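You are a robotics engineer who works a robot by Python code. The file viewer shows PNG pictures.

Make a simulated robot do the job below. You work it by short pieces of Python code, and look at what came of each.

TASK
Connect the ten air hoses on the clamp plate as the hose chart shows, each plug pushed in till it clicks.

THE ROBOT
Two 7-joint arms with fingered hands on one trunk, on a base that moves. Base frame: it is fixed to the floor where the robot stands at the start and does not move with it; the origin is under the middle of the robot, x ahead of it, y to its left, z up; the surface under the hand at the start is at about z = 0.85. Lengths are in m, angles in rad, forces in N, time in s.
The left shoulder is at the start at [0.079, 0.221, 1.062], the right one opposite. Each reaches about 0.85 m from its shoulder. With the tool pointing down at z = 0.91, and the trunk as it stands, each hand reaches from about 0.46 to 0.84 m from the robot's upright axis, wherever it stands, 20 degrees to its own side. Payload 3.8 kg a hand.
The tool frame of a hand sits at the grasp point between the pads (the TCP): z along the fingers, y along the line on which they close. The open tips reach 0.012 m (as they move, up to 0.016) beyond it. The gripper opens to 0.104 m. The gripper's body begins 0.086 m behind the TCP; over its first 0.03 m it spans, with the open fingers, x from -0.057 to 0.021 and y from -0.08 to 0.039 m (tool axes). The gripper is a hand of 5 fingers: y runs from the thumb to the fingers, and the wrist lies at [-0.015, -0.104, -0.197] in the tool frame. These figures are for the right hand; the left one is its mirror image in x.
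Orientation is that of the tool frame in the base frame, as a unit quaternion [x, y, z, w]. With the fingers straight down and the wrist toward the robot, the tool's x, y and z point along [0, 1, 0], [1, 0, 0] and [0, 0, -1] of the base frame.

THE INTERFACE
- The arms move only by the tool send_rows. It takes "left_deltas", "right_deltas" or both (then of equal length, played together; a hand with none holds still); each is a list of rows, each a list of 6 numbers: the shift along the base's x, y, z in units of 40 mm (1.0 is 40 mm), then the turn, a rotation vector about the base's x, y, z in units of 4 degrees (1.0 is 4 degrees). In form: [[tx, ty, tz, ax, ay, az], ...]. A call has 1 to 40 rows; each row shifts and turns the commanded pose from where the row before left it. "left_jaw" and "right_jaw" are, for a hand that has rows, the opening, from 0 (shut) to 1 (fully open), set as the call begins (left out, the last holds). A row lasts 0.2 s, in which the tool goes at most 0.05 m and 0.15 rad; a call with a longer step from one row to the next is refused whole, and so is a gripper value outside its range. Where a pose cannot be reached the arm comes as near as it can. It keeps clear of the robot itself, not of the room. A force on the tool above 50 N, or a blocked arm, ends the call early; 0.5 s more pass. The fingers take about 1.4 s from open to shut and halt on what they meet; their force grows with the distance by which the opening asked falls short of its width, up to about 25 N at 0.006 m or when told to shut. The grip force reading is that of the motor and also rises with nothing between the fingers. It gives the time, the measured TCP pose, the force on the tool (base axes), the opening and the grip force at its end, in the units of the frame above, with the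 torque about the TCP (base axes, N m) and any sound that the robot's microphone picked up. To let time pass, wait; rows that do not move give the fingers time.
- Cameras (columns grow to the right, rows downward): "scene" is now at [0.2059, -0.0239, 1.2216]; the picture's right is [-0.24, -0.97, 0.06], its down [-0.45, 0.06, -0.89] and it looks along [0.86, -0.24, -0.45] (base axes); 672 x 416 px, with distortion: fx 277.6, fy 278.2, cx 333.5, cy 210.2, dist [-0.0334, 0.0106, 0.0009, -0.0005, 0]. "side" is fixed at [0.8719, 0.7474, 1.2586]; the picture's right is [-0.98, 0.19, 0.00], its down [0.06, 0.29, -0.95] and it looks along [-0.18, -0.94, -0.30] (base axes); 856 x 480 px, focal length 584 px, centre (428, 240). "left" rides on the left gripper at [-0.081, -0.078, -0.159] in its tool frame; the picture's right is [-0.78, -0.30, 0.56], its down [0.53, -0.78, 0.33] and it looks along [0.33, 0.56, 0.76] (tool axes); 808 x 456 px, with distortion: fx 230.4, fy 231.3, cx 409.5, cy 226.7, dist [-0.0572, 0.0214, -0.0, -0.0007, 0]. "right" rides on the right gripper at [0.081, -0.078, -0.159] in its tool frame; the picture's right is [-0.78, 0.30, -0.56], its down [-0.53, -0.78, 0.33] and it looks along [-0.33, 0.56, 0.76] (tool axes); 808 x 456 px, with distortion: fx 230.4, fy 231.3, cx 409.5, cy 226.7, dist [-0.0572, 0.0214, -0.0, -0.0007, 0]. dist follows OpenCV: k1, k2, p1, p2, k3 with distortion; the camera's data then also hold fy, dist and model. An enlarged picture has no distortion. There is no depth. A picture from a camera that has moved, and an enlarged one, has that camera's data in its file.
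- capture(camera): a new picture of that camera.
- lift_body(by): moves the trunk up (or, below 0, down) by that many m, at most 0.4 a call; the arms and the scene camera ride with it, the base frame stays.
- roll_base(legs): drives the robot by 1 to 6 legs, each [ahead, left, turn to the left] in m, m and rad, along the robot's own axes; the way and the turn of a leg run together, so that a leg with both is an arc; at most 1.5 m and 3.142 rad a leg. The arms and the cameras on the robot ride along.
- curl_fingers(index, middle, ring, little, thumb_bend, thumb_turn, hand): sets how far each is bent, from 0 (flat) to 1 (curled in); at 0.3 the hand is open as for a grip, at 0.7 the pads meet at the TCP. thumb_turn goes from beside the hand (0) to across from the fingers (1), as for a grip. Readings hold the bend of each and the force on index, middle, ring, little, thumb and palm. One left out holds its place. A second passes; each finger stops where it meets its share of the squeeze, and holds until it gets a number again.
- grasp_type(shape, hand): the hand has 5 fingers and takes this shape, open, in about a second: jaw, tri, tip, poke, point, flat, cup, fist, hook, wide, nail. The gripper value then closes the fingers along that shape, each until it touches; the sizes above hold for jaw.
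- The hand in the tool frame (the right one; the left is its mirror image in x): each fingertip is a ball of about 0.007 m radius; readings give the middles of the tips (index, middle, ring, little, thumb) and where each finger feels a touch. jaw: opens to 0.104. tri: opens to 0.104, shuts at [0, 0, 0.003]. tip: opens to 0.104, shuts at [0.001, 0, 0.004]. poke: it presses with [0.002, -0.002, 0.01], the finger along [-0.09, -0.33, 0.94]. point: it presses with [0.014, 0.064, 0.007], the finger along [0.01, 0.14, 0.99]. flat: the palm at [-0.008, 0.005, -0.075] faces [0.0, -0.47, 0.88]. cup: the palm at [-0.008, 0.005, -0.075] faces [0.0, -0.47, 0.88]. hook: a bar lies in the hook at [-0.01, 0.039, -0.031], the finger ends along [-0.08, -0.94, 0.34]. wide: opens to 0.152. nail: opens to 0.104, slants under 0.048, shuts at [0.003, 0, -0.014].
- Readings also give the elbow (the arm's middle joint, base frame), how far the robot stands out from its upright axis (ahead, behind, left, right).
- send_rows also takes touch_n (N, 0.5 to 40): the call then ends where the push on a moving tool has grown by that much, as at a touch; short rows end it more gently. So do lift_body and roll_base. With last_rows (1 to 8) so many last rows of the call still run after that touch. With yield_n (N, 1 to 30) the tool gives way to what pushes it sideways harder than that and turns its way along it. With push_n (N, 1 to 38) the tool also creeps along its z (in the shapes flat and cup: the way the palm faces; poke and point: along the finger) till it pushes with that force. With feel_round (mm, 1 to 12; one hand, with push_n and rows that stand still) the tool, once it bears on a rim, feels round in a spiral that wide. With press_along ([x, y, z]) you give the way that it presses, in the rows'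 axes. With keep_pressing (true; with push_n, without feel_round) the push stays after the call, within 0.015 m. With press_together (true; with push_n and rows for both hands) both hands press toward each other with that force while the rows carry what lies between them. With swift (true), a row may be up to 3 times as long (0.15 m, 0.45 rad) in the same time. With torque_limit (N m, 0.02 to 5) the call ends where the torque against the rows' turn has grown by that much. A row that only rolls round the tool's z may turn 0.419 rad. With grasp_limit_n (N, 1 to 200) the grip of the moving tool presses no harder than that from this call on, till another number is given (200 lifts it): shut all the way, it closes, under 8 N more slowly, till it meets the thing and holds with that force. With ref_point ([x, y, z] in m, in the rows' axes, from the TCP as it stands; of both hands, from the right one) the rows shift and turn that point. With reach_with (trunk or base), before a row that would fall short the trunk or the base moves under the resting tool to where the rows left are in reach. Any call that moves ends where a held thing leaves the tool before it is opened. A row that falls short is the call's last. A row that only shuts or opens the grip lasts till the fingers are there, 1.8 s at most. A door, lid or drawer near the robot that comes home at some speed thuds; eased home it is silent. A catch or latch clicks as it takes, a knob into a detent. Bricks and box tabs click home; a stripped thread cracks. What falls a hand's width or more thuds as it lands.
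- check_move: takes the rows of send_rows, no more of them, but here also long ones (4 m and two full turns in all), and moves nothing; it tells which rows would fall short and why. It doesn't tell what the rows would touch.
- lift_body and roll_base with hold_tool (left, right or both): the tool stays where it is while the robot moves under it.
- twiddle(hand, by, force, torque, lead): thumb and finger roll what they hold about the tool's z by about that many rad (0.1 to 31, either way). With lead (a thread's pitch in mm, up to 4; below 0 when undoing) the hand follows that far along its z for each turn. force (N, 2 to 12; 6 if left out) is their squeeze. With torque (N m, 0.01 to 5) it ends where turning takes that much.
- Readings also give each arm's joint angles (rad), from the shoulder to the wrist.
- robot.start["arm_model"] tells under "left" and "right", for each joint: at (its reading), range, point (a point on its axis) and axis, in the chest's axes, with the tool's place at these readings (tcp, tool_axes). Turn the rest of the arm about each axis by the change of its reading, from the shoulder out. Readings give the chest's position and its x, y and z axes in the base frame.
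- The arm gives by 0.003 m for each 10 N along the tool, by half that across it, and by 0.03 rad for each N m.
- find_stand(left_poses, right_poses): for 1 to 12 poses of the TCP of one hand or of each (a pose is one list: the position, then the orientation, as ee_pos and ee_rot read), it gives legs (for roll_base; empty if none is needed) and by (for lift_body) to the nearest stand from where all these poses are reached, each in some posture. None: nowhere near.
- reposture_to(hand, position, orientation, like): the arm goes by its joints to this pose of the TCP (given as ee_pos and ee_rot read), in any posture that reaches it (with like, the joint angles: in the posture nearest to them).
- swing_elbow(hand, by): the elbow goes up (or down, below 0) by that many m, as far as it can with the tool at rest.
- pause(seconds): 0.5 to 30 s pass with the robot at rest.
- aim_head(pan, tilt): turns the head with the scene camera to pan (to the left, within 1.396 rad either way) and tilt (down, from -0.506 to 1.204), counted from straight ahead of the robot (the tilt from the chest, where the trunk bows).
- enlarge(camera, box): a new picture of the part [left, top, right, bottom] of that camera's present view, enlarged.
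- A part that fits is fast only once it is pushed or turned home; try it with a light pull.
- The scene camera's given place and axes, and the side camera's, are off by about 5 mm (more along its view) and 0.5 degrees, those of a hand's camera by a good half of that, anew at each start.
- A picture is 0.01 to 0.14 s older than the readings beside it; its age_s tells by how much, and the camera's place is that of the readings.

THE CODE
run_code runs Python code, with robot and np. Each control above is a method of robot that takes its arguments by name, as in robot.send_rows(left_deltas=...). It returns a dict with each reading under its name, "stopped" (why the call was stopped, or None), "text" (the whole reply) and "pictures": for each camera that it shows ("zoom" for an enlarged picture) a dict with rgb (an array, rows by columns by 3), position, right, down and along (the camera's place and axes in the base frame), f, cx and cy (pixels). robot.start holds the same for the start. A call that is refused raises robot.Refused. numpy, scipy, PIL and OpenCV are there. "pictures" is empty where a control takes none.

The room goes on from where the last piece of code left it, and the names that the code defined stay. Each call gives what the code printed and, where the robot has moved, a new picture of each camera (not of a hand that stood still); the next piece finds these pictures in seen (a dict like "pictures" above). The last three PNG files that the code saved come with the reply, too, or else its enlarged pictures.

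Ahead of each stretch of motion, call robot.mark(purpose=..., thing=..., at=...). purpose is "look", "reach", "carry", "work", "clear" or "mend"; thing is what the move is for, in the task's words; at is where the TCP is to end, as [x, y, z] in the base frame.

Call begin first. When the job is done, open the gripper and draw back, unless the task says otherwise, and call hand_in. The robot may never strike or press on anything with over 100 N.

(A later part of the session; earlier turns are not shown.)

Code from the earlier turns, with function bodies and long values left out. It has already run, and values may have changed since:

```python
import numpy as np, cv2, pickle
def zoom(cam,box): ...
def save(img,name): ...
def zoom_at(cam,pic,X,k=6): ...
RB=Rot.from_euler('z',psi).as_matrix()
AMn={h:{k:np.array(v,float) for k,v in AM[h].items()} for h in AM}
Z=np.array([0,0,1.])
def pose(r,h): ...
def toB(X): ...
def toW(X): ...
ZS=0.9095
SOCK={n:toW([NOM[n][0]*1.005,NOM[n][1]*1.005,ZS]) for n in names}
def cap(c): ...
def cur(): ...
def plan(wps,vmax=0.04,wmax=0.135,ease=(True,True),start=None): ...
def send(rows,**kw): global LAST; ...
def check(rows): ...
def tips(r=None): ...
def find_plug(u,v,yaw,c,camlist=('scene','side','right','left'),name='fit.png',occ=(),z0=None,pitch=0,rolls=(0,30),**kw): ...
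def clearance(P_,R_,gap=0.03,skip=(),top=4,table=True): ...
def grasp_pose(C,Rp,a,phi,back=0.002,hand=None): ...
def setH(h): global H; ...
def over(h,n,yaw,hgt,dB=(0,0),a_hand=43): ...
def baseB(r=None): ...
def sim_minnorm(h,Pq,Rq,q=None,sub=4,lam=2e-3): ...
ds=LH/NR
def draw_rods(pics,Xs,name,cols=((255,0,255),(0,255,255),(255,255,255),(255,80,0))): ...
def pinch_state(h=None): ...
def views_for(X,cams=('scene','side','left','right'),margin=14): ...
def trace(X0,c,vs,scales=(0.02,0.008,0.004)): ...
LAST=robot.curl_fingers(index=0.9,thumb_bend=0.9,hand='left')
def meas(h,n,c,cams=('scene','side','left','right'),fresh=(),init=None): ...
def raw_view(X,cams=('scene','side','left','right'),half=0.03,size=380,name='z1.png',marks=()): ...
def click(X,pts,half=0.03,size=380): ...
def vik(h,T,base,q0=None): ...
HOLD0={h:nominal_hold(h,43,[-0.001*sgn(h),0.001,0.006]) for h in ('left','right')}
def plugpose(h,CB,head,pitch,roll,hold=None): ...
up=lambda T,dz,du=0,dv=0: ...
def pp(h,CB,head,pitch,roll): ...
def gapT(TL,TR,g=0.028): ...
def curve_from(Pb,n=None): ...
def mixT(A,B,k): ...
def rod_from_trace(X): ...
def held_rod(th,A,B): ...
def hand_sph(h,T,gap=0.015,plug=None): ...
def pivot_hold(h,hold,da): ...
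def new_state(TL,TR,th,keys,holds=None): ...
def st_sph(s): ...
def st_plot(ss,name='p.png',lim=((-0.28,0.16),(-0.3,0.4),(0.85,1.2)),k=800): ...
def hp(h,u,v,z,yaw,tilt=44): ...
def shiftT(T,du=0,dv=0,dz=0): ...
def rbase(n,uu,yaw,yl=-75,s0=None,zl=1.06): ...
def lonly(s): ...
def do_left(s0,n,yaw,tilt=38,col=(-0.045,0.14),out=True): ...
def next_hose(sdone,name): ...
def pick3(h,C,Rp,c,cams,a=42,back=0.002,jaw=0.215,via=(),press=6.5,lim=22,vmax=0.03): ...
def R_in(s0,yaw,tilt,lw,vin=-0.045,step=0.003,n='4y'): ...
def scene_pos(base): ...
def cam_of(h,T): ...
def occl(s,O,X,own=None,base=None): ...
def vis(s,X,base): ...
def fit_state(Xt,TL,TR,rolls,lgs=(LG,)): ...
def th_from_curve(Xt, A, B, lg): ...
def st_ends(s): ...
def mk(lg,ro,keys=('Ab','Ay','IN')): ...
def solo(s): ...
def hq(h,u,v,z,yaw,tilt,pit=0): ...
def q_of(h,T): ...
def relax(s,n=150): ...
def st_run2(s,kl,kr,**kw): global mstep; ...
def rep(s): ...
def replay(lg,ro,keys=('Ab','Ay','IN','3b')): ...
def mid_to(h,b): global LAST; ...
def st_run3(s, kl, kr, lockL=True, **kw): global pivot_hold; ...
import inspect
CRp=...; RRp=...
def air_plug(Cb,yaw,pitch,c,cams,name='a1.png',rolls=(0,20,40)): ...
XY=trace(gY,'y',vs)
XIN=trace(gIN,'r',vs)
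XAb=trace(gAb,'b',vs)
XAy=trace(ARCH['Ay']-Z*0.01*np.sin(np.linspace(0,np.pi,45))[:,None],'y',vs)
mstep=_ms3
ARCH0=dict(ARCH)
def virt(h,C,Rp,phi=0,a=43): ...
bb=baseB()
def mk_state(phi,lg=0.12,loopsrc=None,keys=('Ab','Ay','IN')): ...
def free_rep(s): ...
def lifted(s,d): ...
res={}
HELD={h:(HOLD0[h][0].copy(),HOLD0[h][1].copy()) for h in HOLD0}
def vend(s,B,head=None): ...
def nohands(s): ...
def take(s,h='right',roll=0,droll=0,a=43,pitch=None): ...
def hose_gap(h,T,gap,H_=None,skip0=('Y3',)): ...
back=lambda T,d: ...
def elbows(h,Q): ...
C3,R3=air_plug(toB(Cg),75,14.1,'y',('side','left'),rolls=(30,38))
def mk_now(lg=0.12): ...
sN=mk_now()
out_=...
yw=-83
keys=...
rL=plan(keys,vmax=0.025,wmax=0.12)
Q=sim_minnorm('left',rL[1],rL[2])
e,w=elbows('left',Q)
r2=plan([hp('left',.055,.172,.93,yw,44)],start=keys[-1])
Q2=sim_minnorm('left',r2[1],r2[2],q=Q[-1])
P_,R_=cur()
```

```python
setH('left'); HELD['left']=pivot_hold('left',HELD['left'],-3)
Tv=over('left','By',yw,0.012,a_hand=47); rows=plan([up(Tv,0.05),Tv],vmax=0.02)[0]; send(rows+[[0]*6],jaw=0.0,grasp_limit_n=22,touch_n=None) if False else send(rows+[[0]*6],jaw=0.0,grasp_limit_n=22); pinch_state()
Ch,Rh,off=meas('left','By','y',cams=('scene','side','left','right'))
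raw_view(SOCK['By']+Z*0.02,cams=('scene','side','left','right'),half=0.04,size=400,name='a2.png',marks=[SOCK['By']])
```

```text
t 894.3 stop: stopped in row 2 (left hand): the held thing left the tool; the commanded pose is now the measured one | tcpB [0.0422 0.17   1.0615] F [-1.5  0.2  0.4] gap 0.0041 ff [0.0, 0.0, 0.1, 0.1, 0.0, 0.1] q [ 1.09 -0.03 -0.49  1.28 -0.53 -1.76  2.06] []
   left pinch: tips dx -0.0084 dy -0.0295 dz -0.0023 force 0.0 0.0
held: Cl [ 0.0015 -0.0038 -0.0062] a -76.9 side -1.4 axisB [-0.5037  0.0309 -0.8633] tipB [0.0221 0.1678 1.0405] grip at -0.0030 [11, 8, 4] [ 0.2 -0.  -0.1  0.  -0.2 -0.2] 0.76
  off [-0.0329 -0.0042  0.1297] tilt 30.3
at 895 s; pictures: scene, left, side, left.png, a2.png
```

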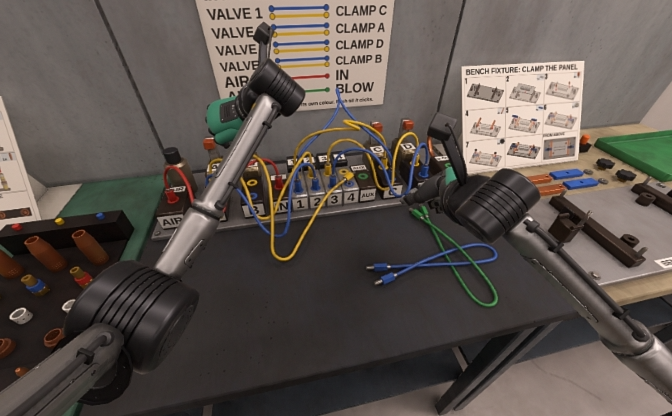

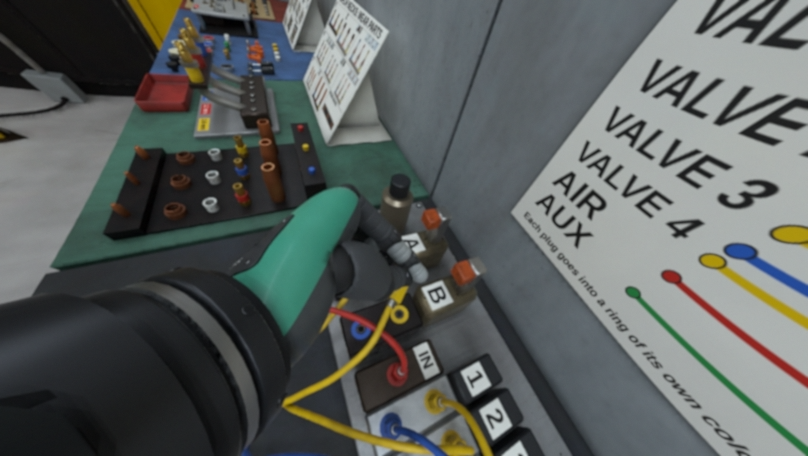

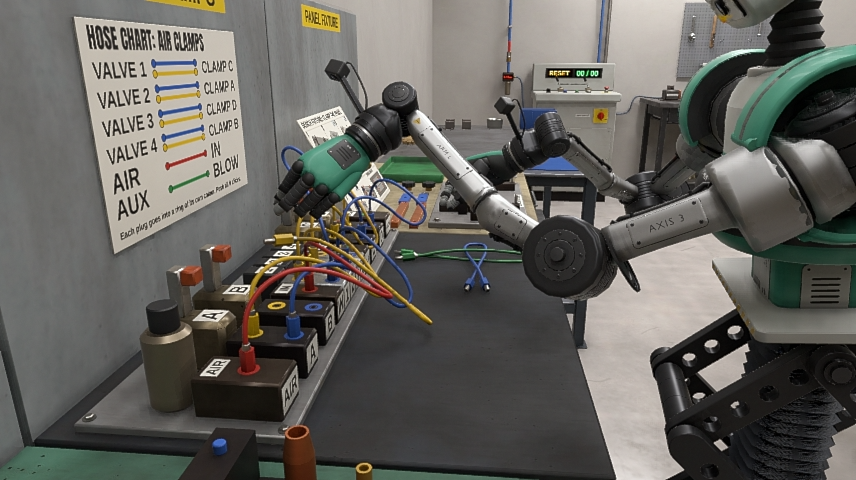

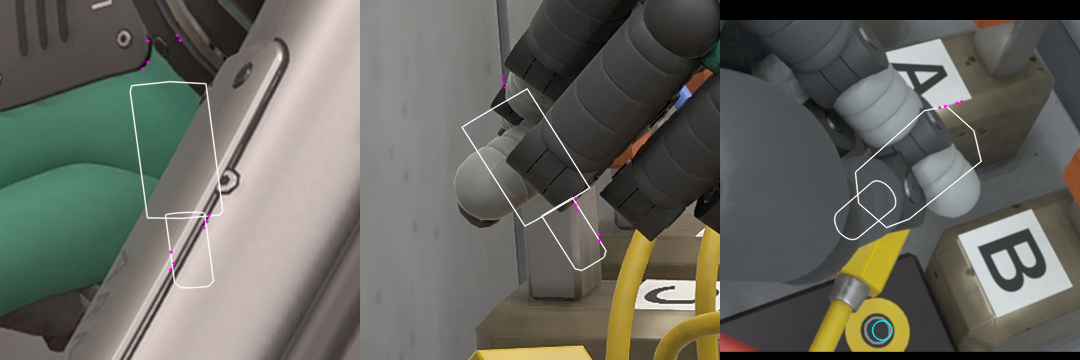

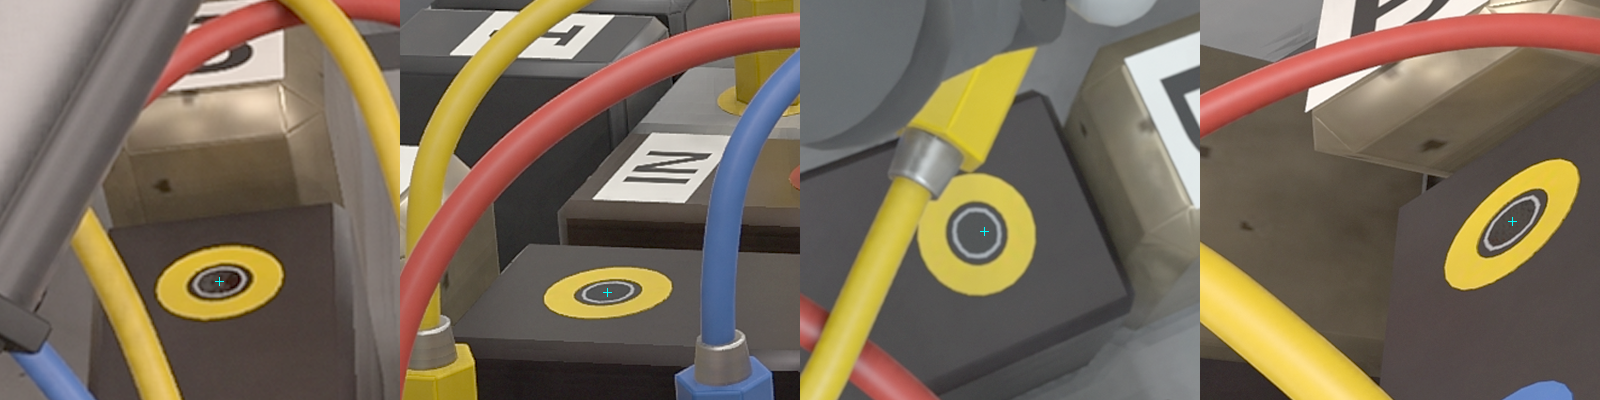

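```python
print(LAST['text'])
X0_=toW([.035,.17,1.02]); raw_view(X0_,cams=('scene','side','left','right'),half=0.05,size=400,name='a1.png')
a=zoom('side',[200,150,470,340]); save(a['rgb'],'a2.png'); a=zoom('scene',[190,110,400,270]); save(a['rgb'],'a3.png')
```

```text
t: 894.3
left_ee_pos: [0.9291, -0.0668, 1.0615]
left_ee_rot: [0.182, 0.9, -0.08, 0.388]
left_wrist_force: [-1.4, 0.6, 0.4]
left_ft_torque: [0.03, 0.07, 0.0]
left_finger_gap: 0.0041
left_grip_force: 20.3
left_shape: tip
left_bend: [0.79, 1.0, 1.0, 1.0, 0.84, 1.0]
left_finger forces: [0.0, 0.0, 0.1, 0.1, 0.0, 0.1]
left_fingertips: [[-0.0056, -0.0189, -0.0081], [0.0088, -0.0006, -0.0572], [0.0246, -0.0034, -0.0659], [0.0374, -0.0048, -0.0708], [0.0028, 0.0106, -0.0058]]
left_joint angles: [1.089, -0.026, -0.492, 1.276, -0.532, -1.763, 2.065]
left_elbow: [0.5817, 0.1332, 1.0311]
right_ee_pos: [0.6346, -0.2952, 0.9981]
right_ee_rot: [0.914, 0.126, 0.381, -0.054]
right_wrist_force: [0.8, 0.5, -1.0]
right_ft_torque: [-0.01, -0.02, 0.01]
right_finger_gap: 0.0134
right_grip_force: 0.1
right_shape: tip
right_bend: [0.64, 0.93, 0.95, 0.96, 0.64, 1.0]
right_finger forces: [0.0, 0.0, 0.0, 0.0, 0.0, 0.0]
right_fingertips: [[0.0002, 0.0122, 0.0043], [-0.0089, -0.0032, -0.0469], [-0.0249, -0.0075, -0.0557], [-0.036, -0.008, -0.0616], [0.0009, -0.0142, 0.0031]]
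right_joint angles: [0.492, 0.716, -0.445, 2.3, 0.195, -1.494, 1.854]
right_elbow: [0.1934, -0.3471, 0.9712]
left joints allow a turn about the tool's z of: [2.443, -1.396]
trunk travel left (down, up): [-0.249, 0.207]
robot x, y, heading: [0.2273, 0.0836, -0.438]
stands out: [0.709, 0.35, 0.355, 0.479]
chest position: [0.2297, 0.0818, 1.1765]
chest axes: [[0.8995, -0.4219, -0.1135], [0.4246, 0.9054, 0.0001], [0.1027, -0.0483, 0.9935]]
head pan, tilt: [-0.052, 0.599]
stops so far: 1, the hardest at 54 N
stopped in row 2 (left hand): the held thing left the tool; the commanded pose is now the measured one
at 895 s; pictures: a1.png, a2.png, a3.png
```

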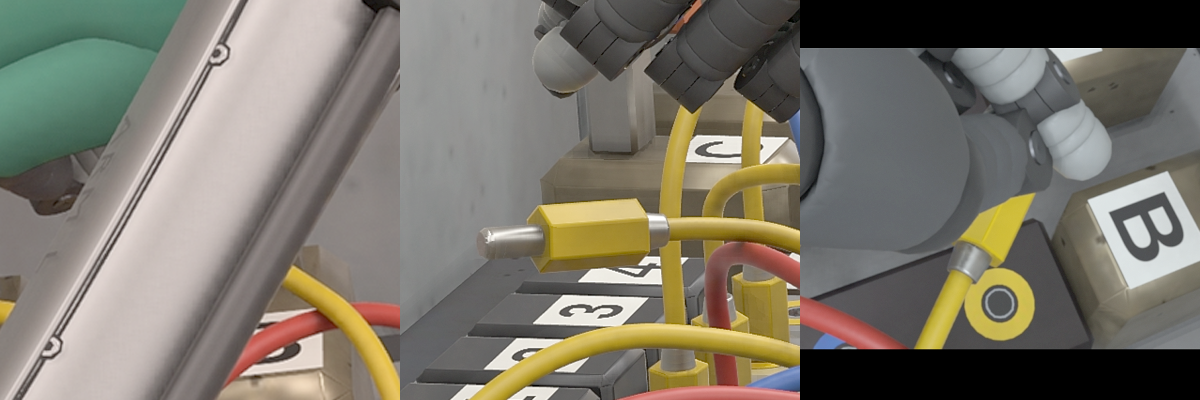

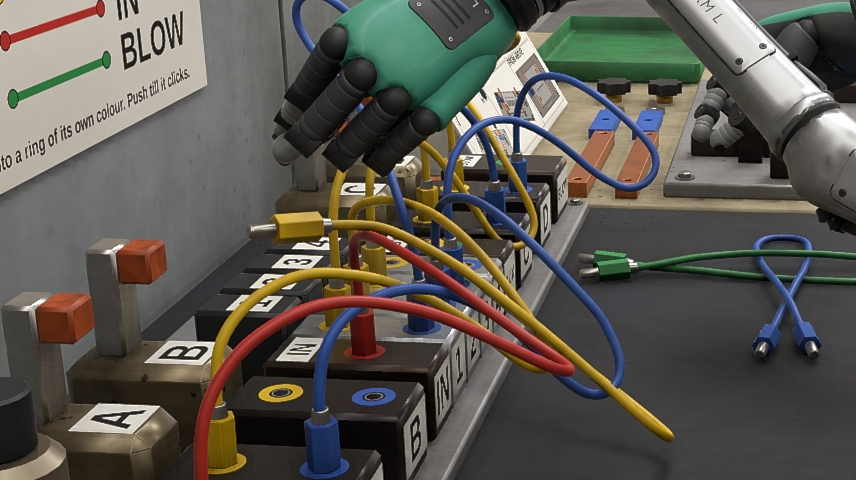

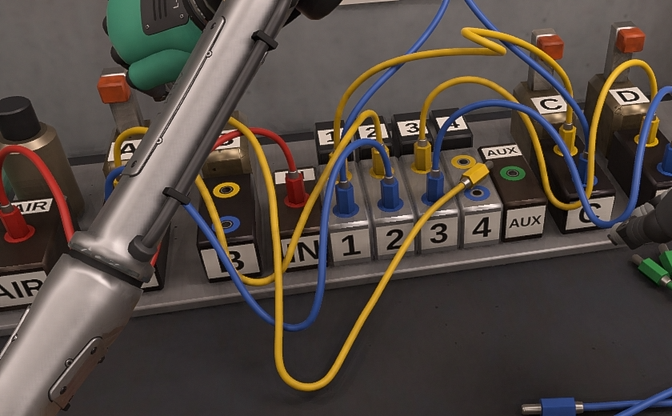

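```python
X0_=toW([.035,.17,1.02])
for k,p in {'col':{'side':(670,230),'left':(958,278)},'rear':{'side':(645,230),'left':(978,252)}}.items():
    P,e=click(X0_,p,half=0.05,size=400); print(k,toB(P).round(4),e)
raw_view(P+RB@[.01,.005,0],cams=('side','left','right'),half=0.04,size=400,name='a2.png')
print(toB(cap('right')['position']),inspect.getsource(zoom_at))
```

```text
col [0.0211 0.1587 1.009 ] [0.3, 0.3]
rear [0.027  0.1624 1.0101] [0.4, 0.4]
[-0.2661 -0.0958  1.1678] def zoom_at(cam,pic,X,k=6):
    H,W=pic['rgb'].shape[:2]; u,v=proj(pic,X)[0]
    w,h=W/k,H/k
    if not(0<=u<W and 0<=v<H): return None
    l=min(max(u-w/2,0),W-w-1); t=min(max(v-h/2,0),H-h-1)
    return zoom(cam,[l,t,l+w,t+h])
at 895 s; pictures: a2.png
```

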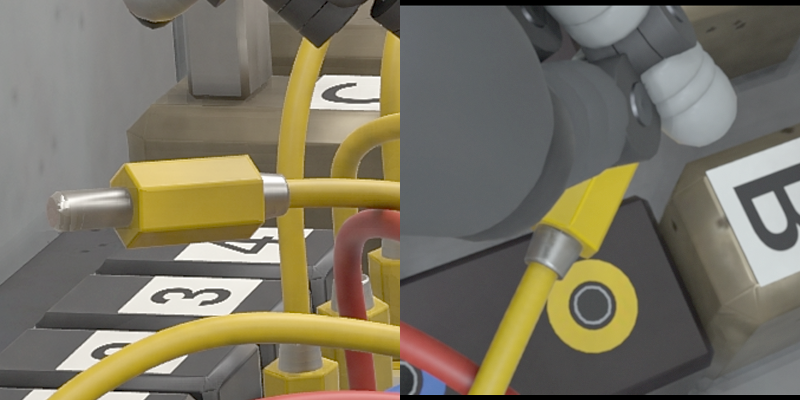

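```python
CLp,RLp=air_plug([.0375,.170,1.0105],37,3,'y',('side','left'),rolls=(10,30,50),name='a2.png')
CRp,RRp=find_plug(.025,-.066,-45,'y',camlist=('scene','right'),z0=ZS+.008,name='a3.png',rngs=(10,8,6,4,2.5,1.8,1.5,1.2))
A_=toB(CLp-RLp[:,2]*0.013); B_=toB(CRp-RRp[:,2]*0.013)
gY=curve_from([A_,[-.015,.138,.998],[-.07,.125,.97],[-.125,.12,.93],[-.172,.10,.89],[-.16,.07,.895],[-.11,.04,.905],[-.04,-.01,.915],B_],n=45)
vs=views_for(np.vstack([gY,XIN,XAb,XAy]),cams=('scene','side','left','right'))
w_=np.sin(np.linspace(0,np.pi,45))[:,None]**3
XY=trace(gY,'y',vs); XIN=trace(XIN+Z*0.035*w_,'r',vs); XAb=trace(XAb+Z*0.01*w_,'b',vs); XAy=trace(XAy,'y',vs)
draw_rods(vs,[XY,XIN,XAb,XAy],'a1.png'); NOW={'Y3':XY,'IN':XIN,'Ab':XAb,'Ay':XAy}
for X in (XY,XIN,XAb,XAy): print(toB(X)[::4].round(3).tolist())
for phi in (-30,0,15,30,45,60):
    for a in (45,55):
        T=grasp_pose(CLp,RLp,a,phi,0.002,'left'); print(phi,a,hose_gap('left',T,0.022),clearance(*T,0.022,top=1),'flat off %.0f'%min(np.degrees(np.arccos(abs((RLp@[np.sin(t),np.cos(t),0])@T[1][:,1]))) for t in np.radians([0,60,120])))
```

```text
[0.0372 0.1738 1.0118] yaw 43.8 pitch 6.7 roll -5.6 [70, 30] [-0.2 -0.1 -0.2  0.1] 0.63
   [0.0375 0.1734 1.0118] yaw 43.4 pitch 6.5 roll 36.9 [71, 31] [-0.  0. -0. -0.] 0.57
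   [0.0371 0.1739 1.0119] yaw 44.1 pitch 6.7 roll 54.6 [70, 32] [-0.2 -0.1 -0.2  0.1] 0.65
plug [ 0.0176 -0.0641  0.9202] yaw -43.1 pitch -8.0 roll 15.9 [38, 37] [ 0.3  0.2 -0.3 -0.1] 0.87
length 0.500
[[0.028, 0.165, 1.01], [-0.005, 0.135, 0.999], [-0.042, 0.125, 0.975], [-0.077, 0.125, 0.946], [-0.113, 0.129, 0.917], [-0.15, 0.134, 0.887], [-0.156, 0.099, 0.865], [-0.121, 0.07, 0.879], [-0.085, 0.042, 0.893], [-0.05, 0.014, 0.906], [-0.018, -0.018, 0.914], [0.008, -0.055, 0.922]]
[[0.025, 0.352, 0.938], [-0.005, 0.337, 0.976], [-0.04, 0.321, 1.006], [-0.057, 0.299, 1.042], [-0.084, 0.269, 1.039], [-0.1, 0.255, 0.996], [-0.083, 0.216, 0.971], [-0.043, 0.188, 0.965], [-0.014, 0.172, 0.99], [0.004, 0.14, 1.005], [0.024, 0.113, 0.98], [0.025, 0.106, 0.938]]
[[-0.0, 0.262, 0.937], [-0.008, 0.249, 0.983], [-0.032, 0.21, 0.991], [-0.062, 0.182, 0.969], [-0.096, 0.163, 0.937], [-0.121, 0.136, 0.903], [-0.134, 0.101, 0.914], [-0.107, 0.091, 0.949], [-0.075, 0.081, 0.979], [-0.038, 0.059, 0.997], [-0.007, 0.031, 0.98], [-0.0, 0.02, 0.937]]
[[0.055, 0.262, 0.937], [0.047, 0.249, 0.983], [0.017, 0.217, 1.001], [-0.019, 0.185, 0.986], [-0.055, 0.17, 0.96], [-0.088, 0.159, 0.927], [-0.091, 0.12, 0.93], [-0.061, 0.099, 0.959], [-0.028, 0.072, 0.979], [0.01, 0.048, 0.992], [0.048, 0.028, 0.979], [0.055, 0.021, 0.937]]
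-30 45 {'Y3': (16, 'Lidx'), 'IN': (17, 'Lidx'), 'Ab': (53, 'Lidx'), 'Ay': (26, 'Lth')} [(0.0582, 'plugIN', 'idx1')] flat off 23
-30 55 {'Y3': (17, 'Lidx'), 'IN': (23, 'Lidx'), 'Ab': (58, 'Lth'), 'Ay': (26, 'Lth')} [(0.0598, 'padB', 'idx0')] flat off 23
0 45 {'Y3': (16, 'Lidx'), 'IN': (17, 'Lth'), 'Ab': (44, 'Lth'), 'Ay': (18, 'Lth')} [(0.0601, 'padB', 'idxT')] flat off 7
0 55 {'Y3': (17, 'Lidx'), 'IN': (21, 'Lth'), 'Ab': (46, 'Lth'), 'Ay': (18, 'Lth')} [(0.0601, 'padB', 'idxT')] flat off 7
15 45 {'Y3': (16, 'Lidx'), 'IN': (12, 'Lth'), 'Ab': (37, 'Lth'), 'Ay': (13, 'Lth')} [(0.0619, 'padB', 'idxT')] flat off 22
15 55 {'Y3': (17, 'Lidx'), 'IN': (17, 'Lth'), 'Ab': (39, 'Lth'), 'Ay': (14, 'Lth')} [(0.0619, 'padB', 'idxT')] flat off 22
30 45 {'Y3': (16, 'Lidx'), 'IN': (7, 'Lth'), 'Ab': (29, 'Lth'), 'Ay': (7, 'Lth')} [(0.0646, 'padB', 'idxT')] flat off 23
30 55 {'Y3': (18, 'Lidx'), 'IN': (13, 'Lth'), 'Ab': (30, 'Lth'), 'Ay': (7, 'Lth')} [(0.0646, 'padB', 'idxT')] flat off 23
45 45 {'Y3': (17, 'Lidx'), 'IN': (1, 'Lth'), 'Ab': (18, 'Lth'), 'Ay': (3, 'Lth')} [(0.0679, 'padB', 'idxT')] flat off 8
45 55 {'Y3': (18, 'Lidx'), 'IN': (8, 'Lth'), 'Ab': (18, 'Lth'), 'Ay': (2, 'Lth')} [(0.0679, 'padB', 'idxT')] flat off 8
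60 45 {'Y3': (17, 'Lidx'), 'IN': (-6, 'Lth'), 'Ab': (8, 'Lth'), 'Ay': (-3, 'Lth')} [(0.0715, 'padB', 'idxT')] flat off 7
60 55 {'Y3': (18, 'Lidx'), 'IN': (-3, 'Lwrist'), 'Ab': (5, 'Lth'), 'Ay': (-5, 'Lth')} [(0.0715, 'padB', 'idxT')] flat off 7
at 895 s; pictures: a2.png, a3.png, a1.png
```

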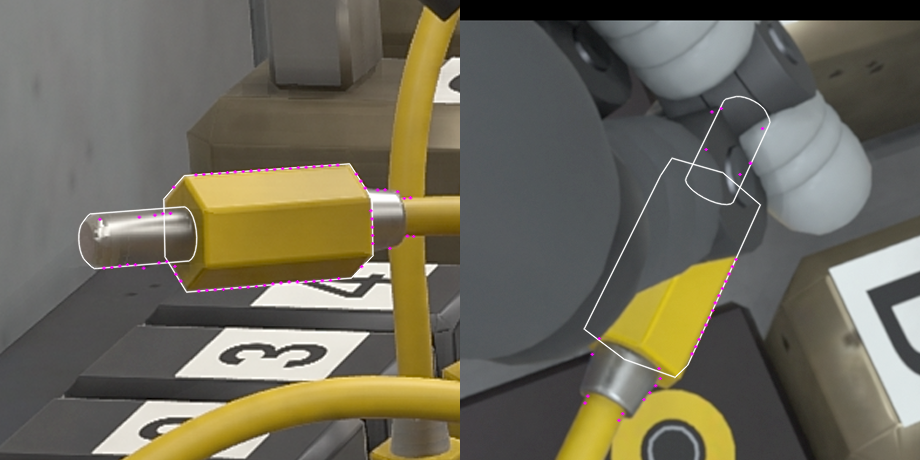

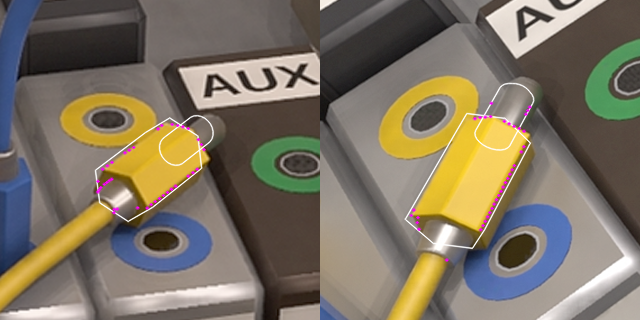

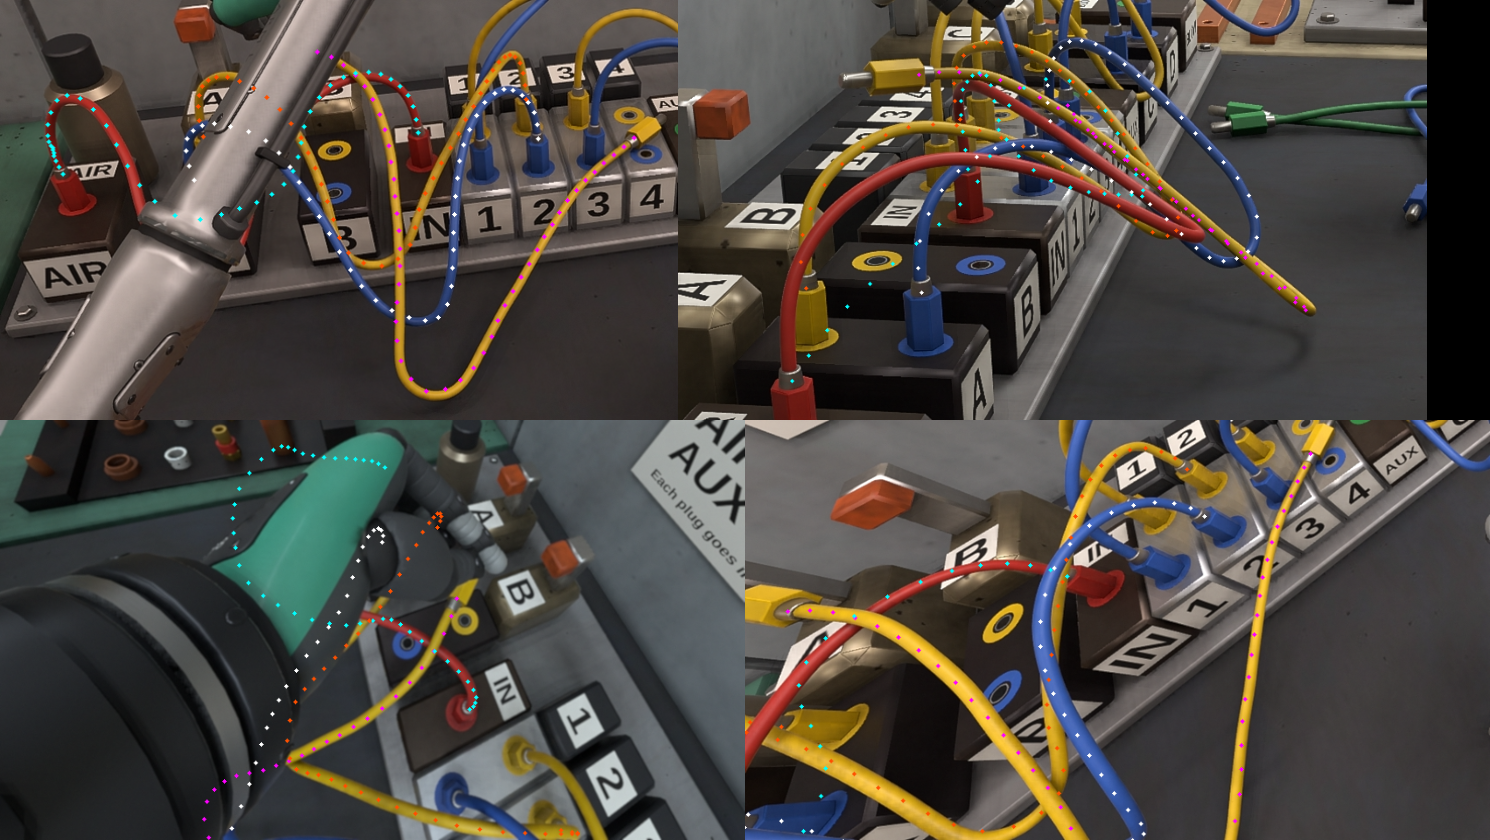

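```python
sag=curve_from([[0.025,0.352,0.938],[0.022,0.343,0.982],[-0.002,0.317,1.01],[-0.036,0.288,1.005],[-0.07,0.265,0.976],[-0.101,0.249,0.942],[-0.09,0.213,0.939],[-0.056,0.198,0.97],[-0.024,0.178,0.997],[0.005,0.147,1.004],[0.025,0.116,0.982],[0.025,0.106,0.938]],n=45)
k_=np.interp(np.arange(45),[0,18,30,44],[.3,.3,.1,0])[:,None]
XIN=trace(sag*(1-k_)+ARCH0['IN']*k_,'r',vs[:2]+vs[3:],scales=(0.008,0.004)); NOW['IN']=XIN; draw_rods(vs,[XY,XIN],'a2.png'); print(toB(XIN)[::4].round(3).tolist())
def mk_at(phi,a,lg=0.12):
    T=grasp_pose(CLp,RLp,a,phi,0.002,'left'); hl=(T[1].T@(CLp-T[0]),pivot_hold('left',HOLD0['left'],a-43)[1])
    TRv,hr=virt('right',CRp,RRp,0,43); hr=(hr[0],HOLD0['right'][1].copy())
    s=new_state(T,pose(LAST,'right'),None,[],{'left':hl,'right':hr}); s.fix['right']=(TRv,hr)
    for k,X in (('Ab',XAb),('Ay',XAy),('IN',XIN)):
        r=rod_from_trace(X); r0=rod_from_trace(ARCH0[k]); r['rest']=0.5*r['th']+0.5*r0['th']; s.rods[k]=r
    s.roll=(0,0); th,tw=th_from_curve(XY,*st_ends(s),lg); s.roll=tuple(-tw); print('twist',tw.round()); A2,B2=st_ends(s); th,tw=th_from_curve(XY,A2,B2,lg)
    s.rods['new']=held_rod(th,A2,B2); s.rods['new']['w']=ds/lg**3; s.rods['new']['ball']=True
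    for i in range(30): mstep(s.rods,st_sph(s),its=3,maxd=0.003)
    return s,hl
out_=[]
for phi,a in ((-7,47),(50,52)):
    T=grasp_pose(CLp,RLp,a,phi,0.002,'left'); print(phi,hose_gap('left',T,0.022),vik('left',T,baseB())[:3])
    s,hl=mk_at(phi,a); P=lambda B,h_,p_,r_:plugpose('left',B,h_,p_,r_,hl)
    keys=[P([.03,.172,1.04],50,0,(phi+90)/2-5),P([.035,.17,1.05],66,42,86),hp('left',.05,.17,1.035,-83,47)]
    a_=st_run2(s,keys,[],my0=12); free_rep(a_); b=st_run2(a_,[hp('left',.055,.172,.952,-83,47)],[],my0=12); free_rep(b); out_+=[s,a_,b]
st_plot(out_,'a1.png')
```

```text
length 0.510
[[0.025, 0.352, 0.938], [0.022, 0.343, 0.982], [-0.0, 0.318, 1.012], [-0.035, 0.289, 1.014], [-0.073, 0.27, 0.999], [-0.11, 0.26, 0.976], [-0.1, 0.22, 0.959], [-0.06, 0.2, 0.972], [-0.029, 0.173, 0.997], [0.005, 0.146, 1.001], [0.025, 0.115, 0.98], [0.025, 0.106, 0.938]]
-7 {'Y3': (16, 'Lidx'), 'IN': (21, 'Lth'), 'Ab': (48, 'Lth'), 'Ay': (20, 'Lth')} (array([ 1.3537,  0.4519, -1.1144,  1.4172,  0.4063, -1.324 , -0.1455]), np.float64(2.9260725899409756e-16), np.float64(0.6831503095452627))
twist [ -7. -44.]
   L my [12, 13, 12, 10, 6, 2, -5, -12, -12, -10, -8] end m [-15, -8, 21] a 41
   n 133 max {'Ab-new': (242, 131), 'IN-new': (362, 86), 'IN-Lth': (45, 61), 'new-Lth': (252, 136)}
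   end {'Ab-new': 218, 'new-Lth': 240} shift {'Ab': 0.06, 'Ay': 0.01, 'IN': 0.03}
      U [-0.106  0.164  0.964] F at free end [ 16. -34. -49.] top 1.084
   L my [-8, -8, -8, -8, -8, -8, -9, -10, -9, -9, -9] end m [-17, -9, 18] a 41
   n 24 max {'Ab-new': (261, 7), 'new-Lth': (359, 13), 'Ay-Llit': (558, 20), 'Ay-Lring': (325, 18), 'Ab-Llit': (120, 13), 'IN-LpalmL': (287, 22), 'IN-Lth': (220, 18), 'IN-new': (138, 19), 'Ab-IN': (153, 30), 'Ab-LpalmL': (57, 26)}
   end {'IN-new': 88, 'Ab-IN': 150, 'Ay-new': 15, 'Ay-Llit': 187, 'IN-LpalmL': 285, 'new-Lth': 265, 'Ab-Llit': 87, 'IN-Lth': 69, 'Ab-LpalmL': 25} shift {'Ab': 0.02, 'Ay': 0.05, 'IN': 0.02}
      U [-0.089  0.157  0.876] F at free end [ 37. -81. -25.] top 1.003
50 {'Y3': (18, 'Lidx'), 'IN': (2, 'Lth'), 'Ab': (14, 'Lth'), 'Ay': (0, 'Lth')} (array([ 0.8338,  0.7239, -0.8954,  1.7146, -0.6364, -0.5873,  1.0431]), np.float64(2.540813489900859e-16), np.float64(0.7986480333957924))
twist [ 50. -44.]
   L my [3, 3, 0, -3, -8, -12, -13, -13, -11, -9, -8] end m [-17, -8, 20] a 41
   n 98 max {'Ab-new': (114, 98), 'IN-Lth': (70, 26), 'IN-new': (341, 51), 'new-Lth': (310, 102)}
   end {'Ab-new': 96, 'new-Lth': 306} shift {'Ab': 0.06, 'Ay': 0.01, 'IN': 0.03}
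      U [-0.112  0.162  0.968] F at free end [ 27. -44. -51.] top 1.084
   L my [-8, -8, -8, -8, -8, -8, -8, -8, -8, -8, -8] end m [-16, -8, 20] a 41
   n 24 max {'Ab-new': (187, 28), 'new-Lth': (367, 19), 'Ay-Llit': (318, 20), 'Ay-Lring': (123, 19), 'Ab-Llit': (128, 21), 'IN-LpalmL': (296, 22), 'IN-Lth': (81, 23), 'Ab-IN': (129, 22), 'Ab-LpalmL': (136, 31), 'IN-new': (72, 26)}
   end {'Ab-new': 177, 'Ab-IN': 113, 'IN-new': 46, 'Ay-Llit': 226, 'new-Lth': 344, 'IN-LpalmL': 222, 'Ab-Llit': 51, 'Ab-LpalmL': 136, 'IN-Lth': 25} shift {'Ab': 0.02, 'Ay': 0.05, 'IN': 0.02}
      U [-0.121  0.158  0.903] F at free end [ 64. -94.  25.] top 1.005
at 895 s; pictures: a2.png, a1.png
```

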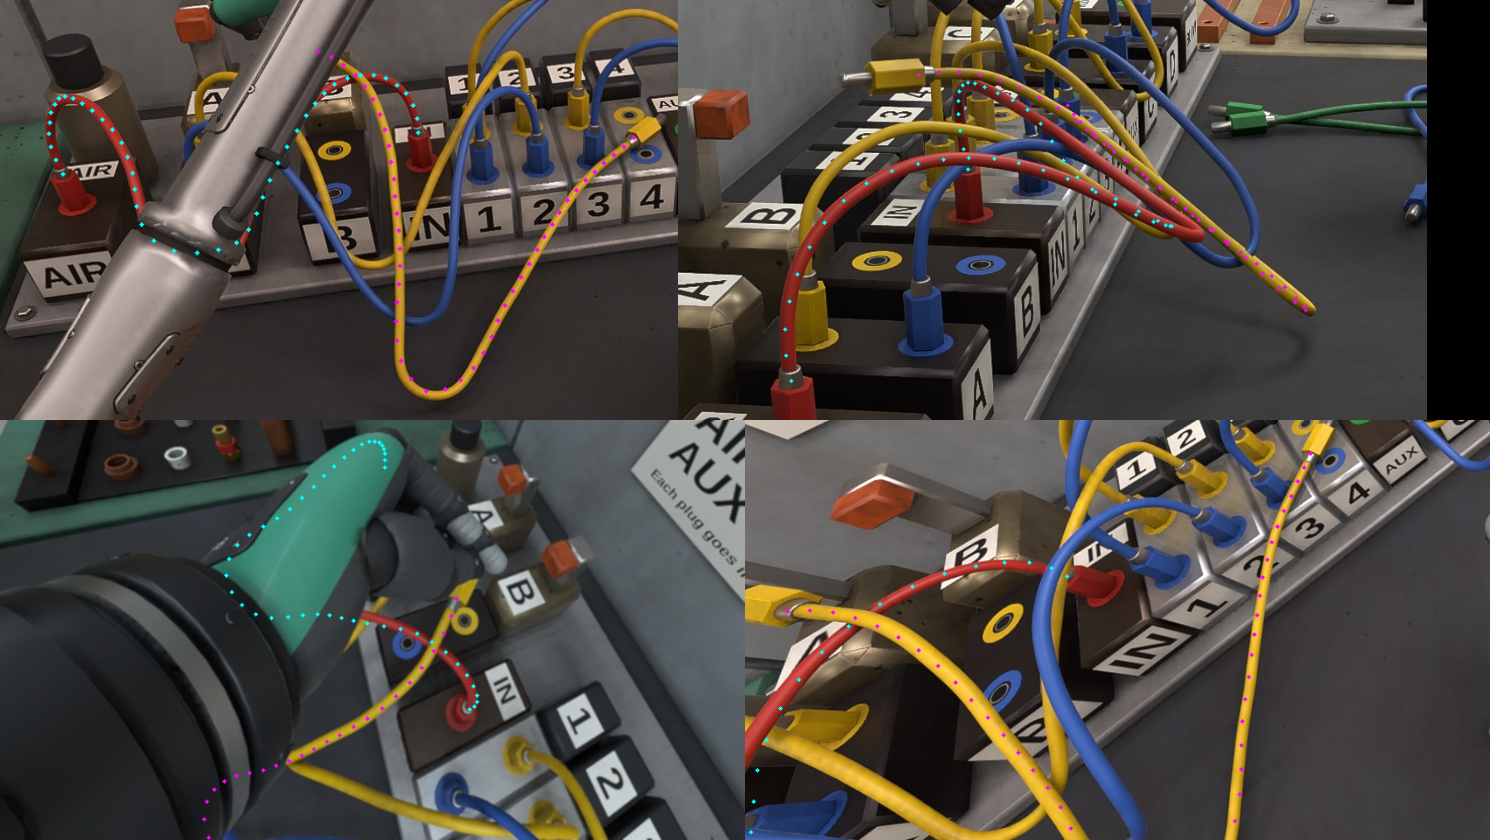

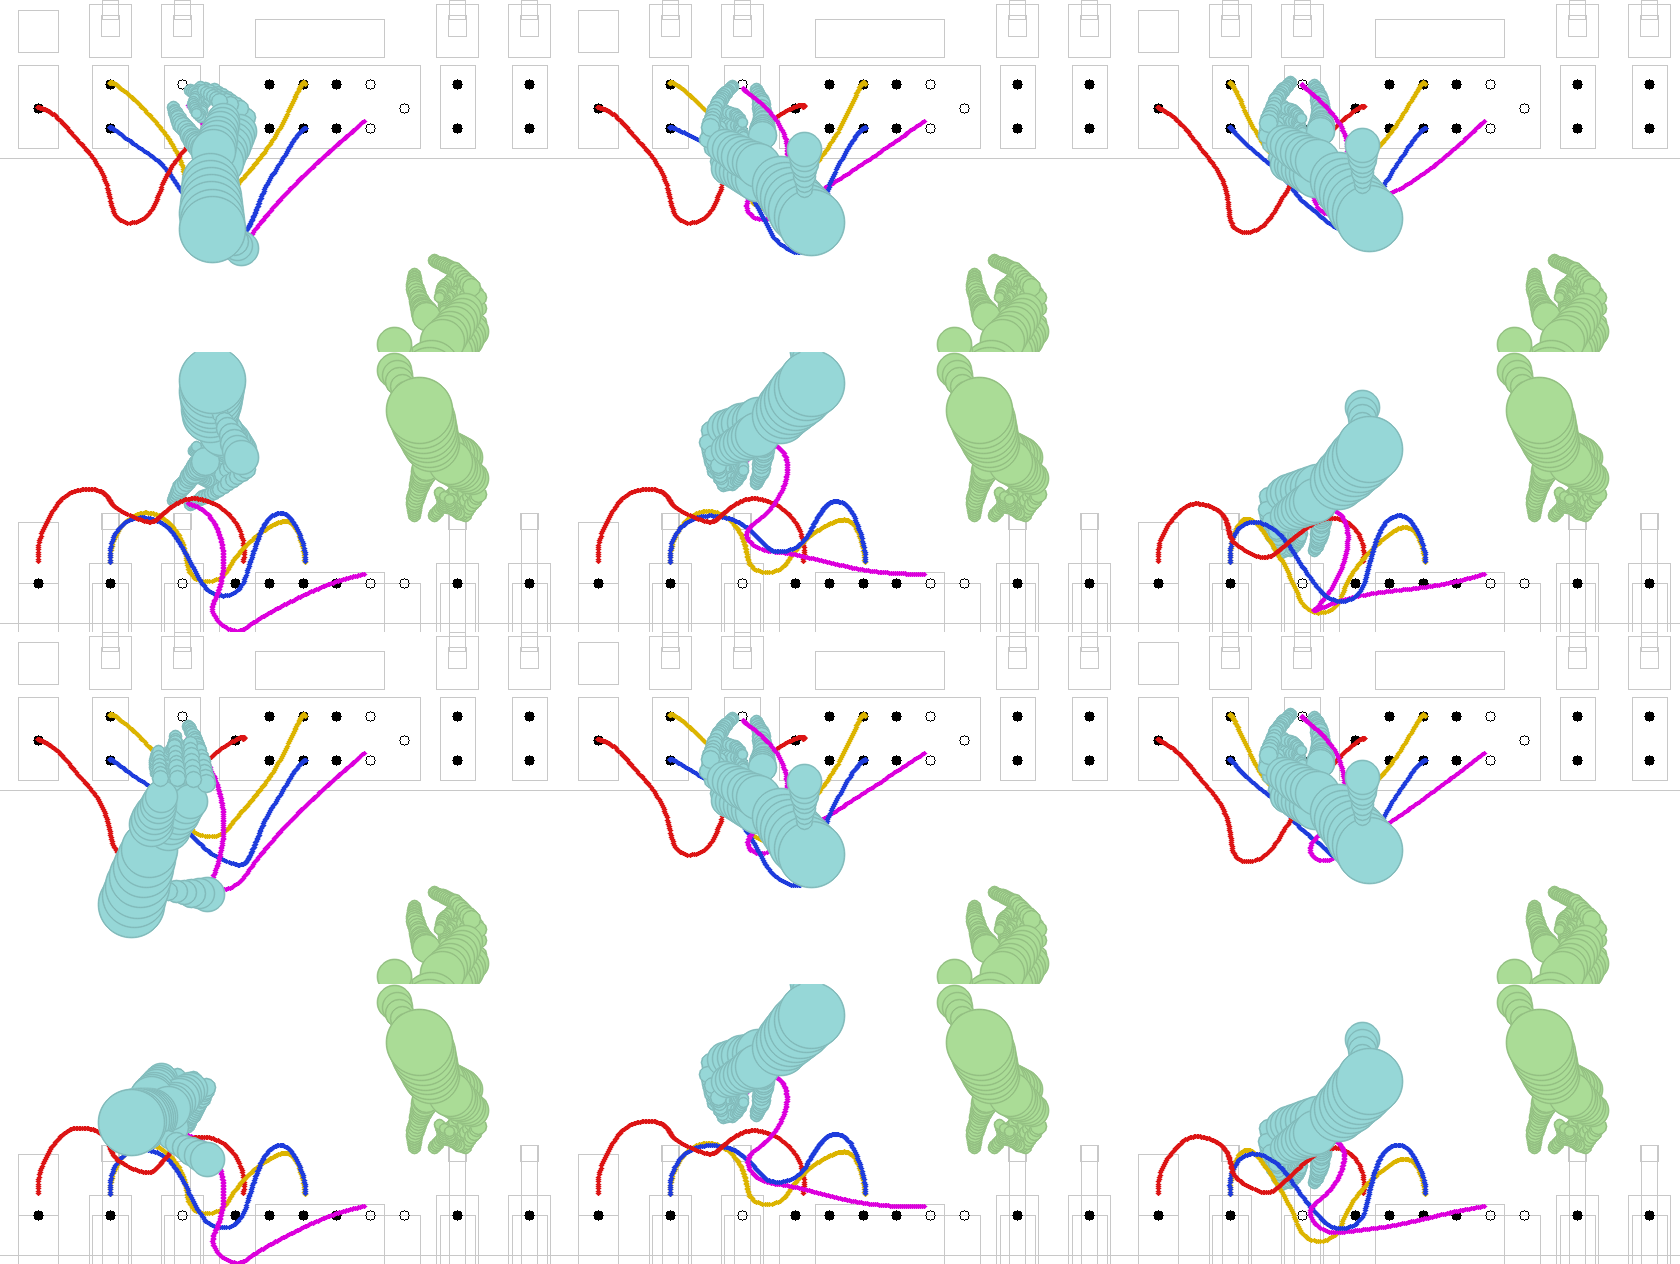

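```python
def gpose(h,C,Rp,a,phi,back_=0.002,deep=0.0005):
    T=grasp_pose(C,Rp,a,phi,back_,h); d=Rp[:,2]; n=T[1][:,2]-d*(T[1][:,2]@d); n/=np.linalg.norm(n); return T[0]+n*deep,T[1]
TG=gpose('left',CLp,RLp,52,46); TL0=pose(LAST,'left'); pre=up(back(TG,0.022),0.004)
kl=[shiftT(mixT(TL0,pre,0.12),-.012,0,.014),shiftT(mixT(TL0,back(TG,0.04),0.6),-.005,0,.03),up(back(TG,0.035),0.016),pre]
setH('left'); rL=plan(kl,vmax=0.02,wmax=0.125); Q=sim_minnorm('left',rL[1],rL[2]); print(len(rL[0]),Q[-1].round(2),Q[:,5].min(),elbows('left',Q)[0][-1].round(3))
g=[hose_gap('left',T,0.022) for T in zip(rL[1],rL[2])]
for k in NOW: print('   ',k,[x[k][0] for x in g],g[-1][k])
print(hose_gap('left',TG,0.022)); print([round(float((np.linalg.norm(hand_sph('left',T,0.022)[:,:3]-CLp,axis=1)-hand_sph('left',T,0.022)[:,3]).min()),3) for T in zip(rL[1],rL[2])])
print(min(gapT(T,pose(LAST,'right'),0.015) for T in zip(rL[1],rL[2])))
```

```text
20 [ 1.01  0.83 -1.09  1.83 -0.45 -0.72  1.  ] -1.7593869559380257 [-0.393  0.498  1.048]
    Y3 [45, 46, 46, 44, 43, 42, 41, 41, 41, 41, 41, 41, 40, 37, 35, 33, 31, 29, 22, 19] (19, 'Lth')
    IN [57, 58, 56, 54, 52, 51, 49, 48, 47, 46, 46, 45, 42, 38, 33, 29, 26, 22, 12, 10] (10, 'Lth')
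    Ab [60, 65, 70, 73, 76, 80, 82, 83, 80, 77, 74, 71, 66, 60, 53, 47, 41, 36, 27, 25] (25, 'Lth')
    Ay [57, 64, 69, 72, 71, 69, 66, 64, 62, 60, 59, 56, 52, 47, 42, 36, 31, 27, 16, 12] (12, 'Lth')
{'Y3': (17, 'Lidx'), 'IN': (4, 'Lth'), 'Ab': (17, 'Lth'), 'Ay': (2, 'Lth')}
[0.046, 0.049, 0.051, 0.051, 0.05, 0.05, 0.05, 0.05, 0.05, 0.05, 0.05, 0.05, 0.048, 0.046, 0.043, 0.041, 0.039, 0.037, 0.027, 0.022]
(0.147, 'wristE', 'camE')
at 895 s; pictures: none, as the robot has not moved
```

```python
robot.mark(purpose='mend',thing='yellow hose valve 4 - clamp B: take its slipped plug again',at=[float(x) for x in TG[0]])
setH('left'); send(rL[0]+[[0]*6]*2,jaw=0.215); print((cur()[0]-pre[0])@RB)
C2,R2=air_plug(toB(CLp),43.4,6.5,'y',('scene','side','left','right'),rolls=(37,))
raw_view(CLp,cams=('side','left','right'),half=0.035,size=460,name='a2.png',marks=list(tips()))
```

```text
t 899.4 stop: None | tcpB [0.0127 0.169  1.0258] F [-0.1 -0.1 -0.2] gap 0.0201 ff [0.0, 0.0, 0.1, 0.1, 0.0, 0.0] q [ 1.    0.83 -1.09  1.83 -0.46 -0.73  1.01] []
[-0.0014 -0.0018 -0.0016]
   [0.038  0.1718 1.0113] yaw 42.2 pitch 6.3 roll 37.2 [4, 74, 36] [-0.1  0.1 -0.  -0.  -0.  -0.1] 0.59
at 899 s; pictures: scene, left, side, a1.png, a2.png
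```

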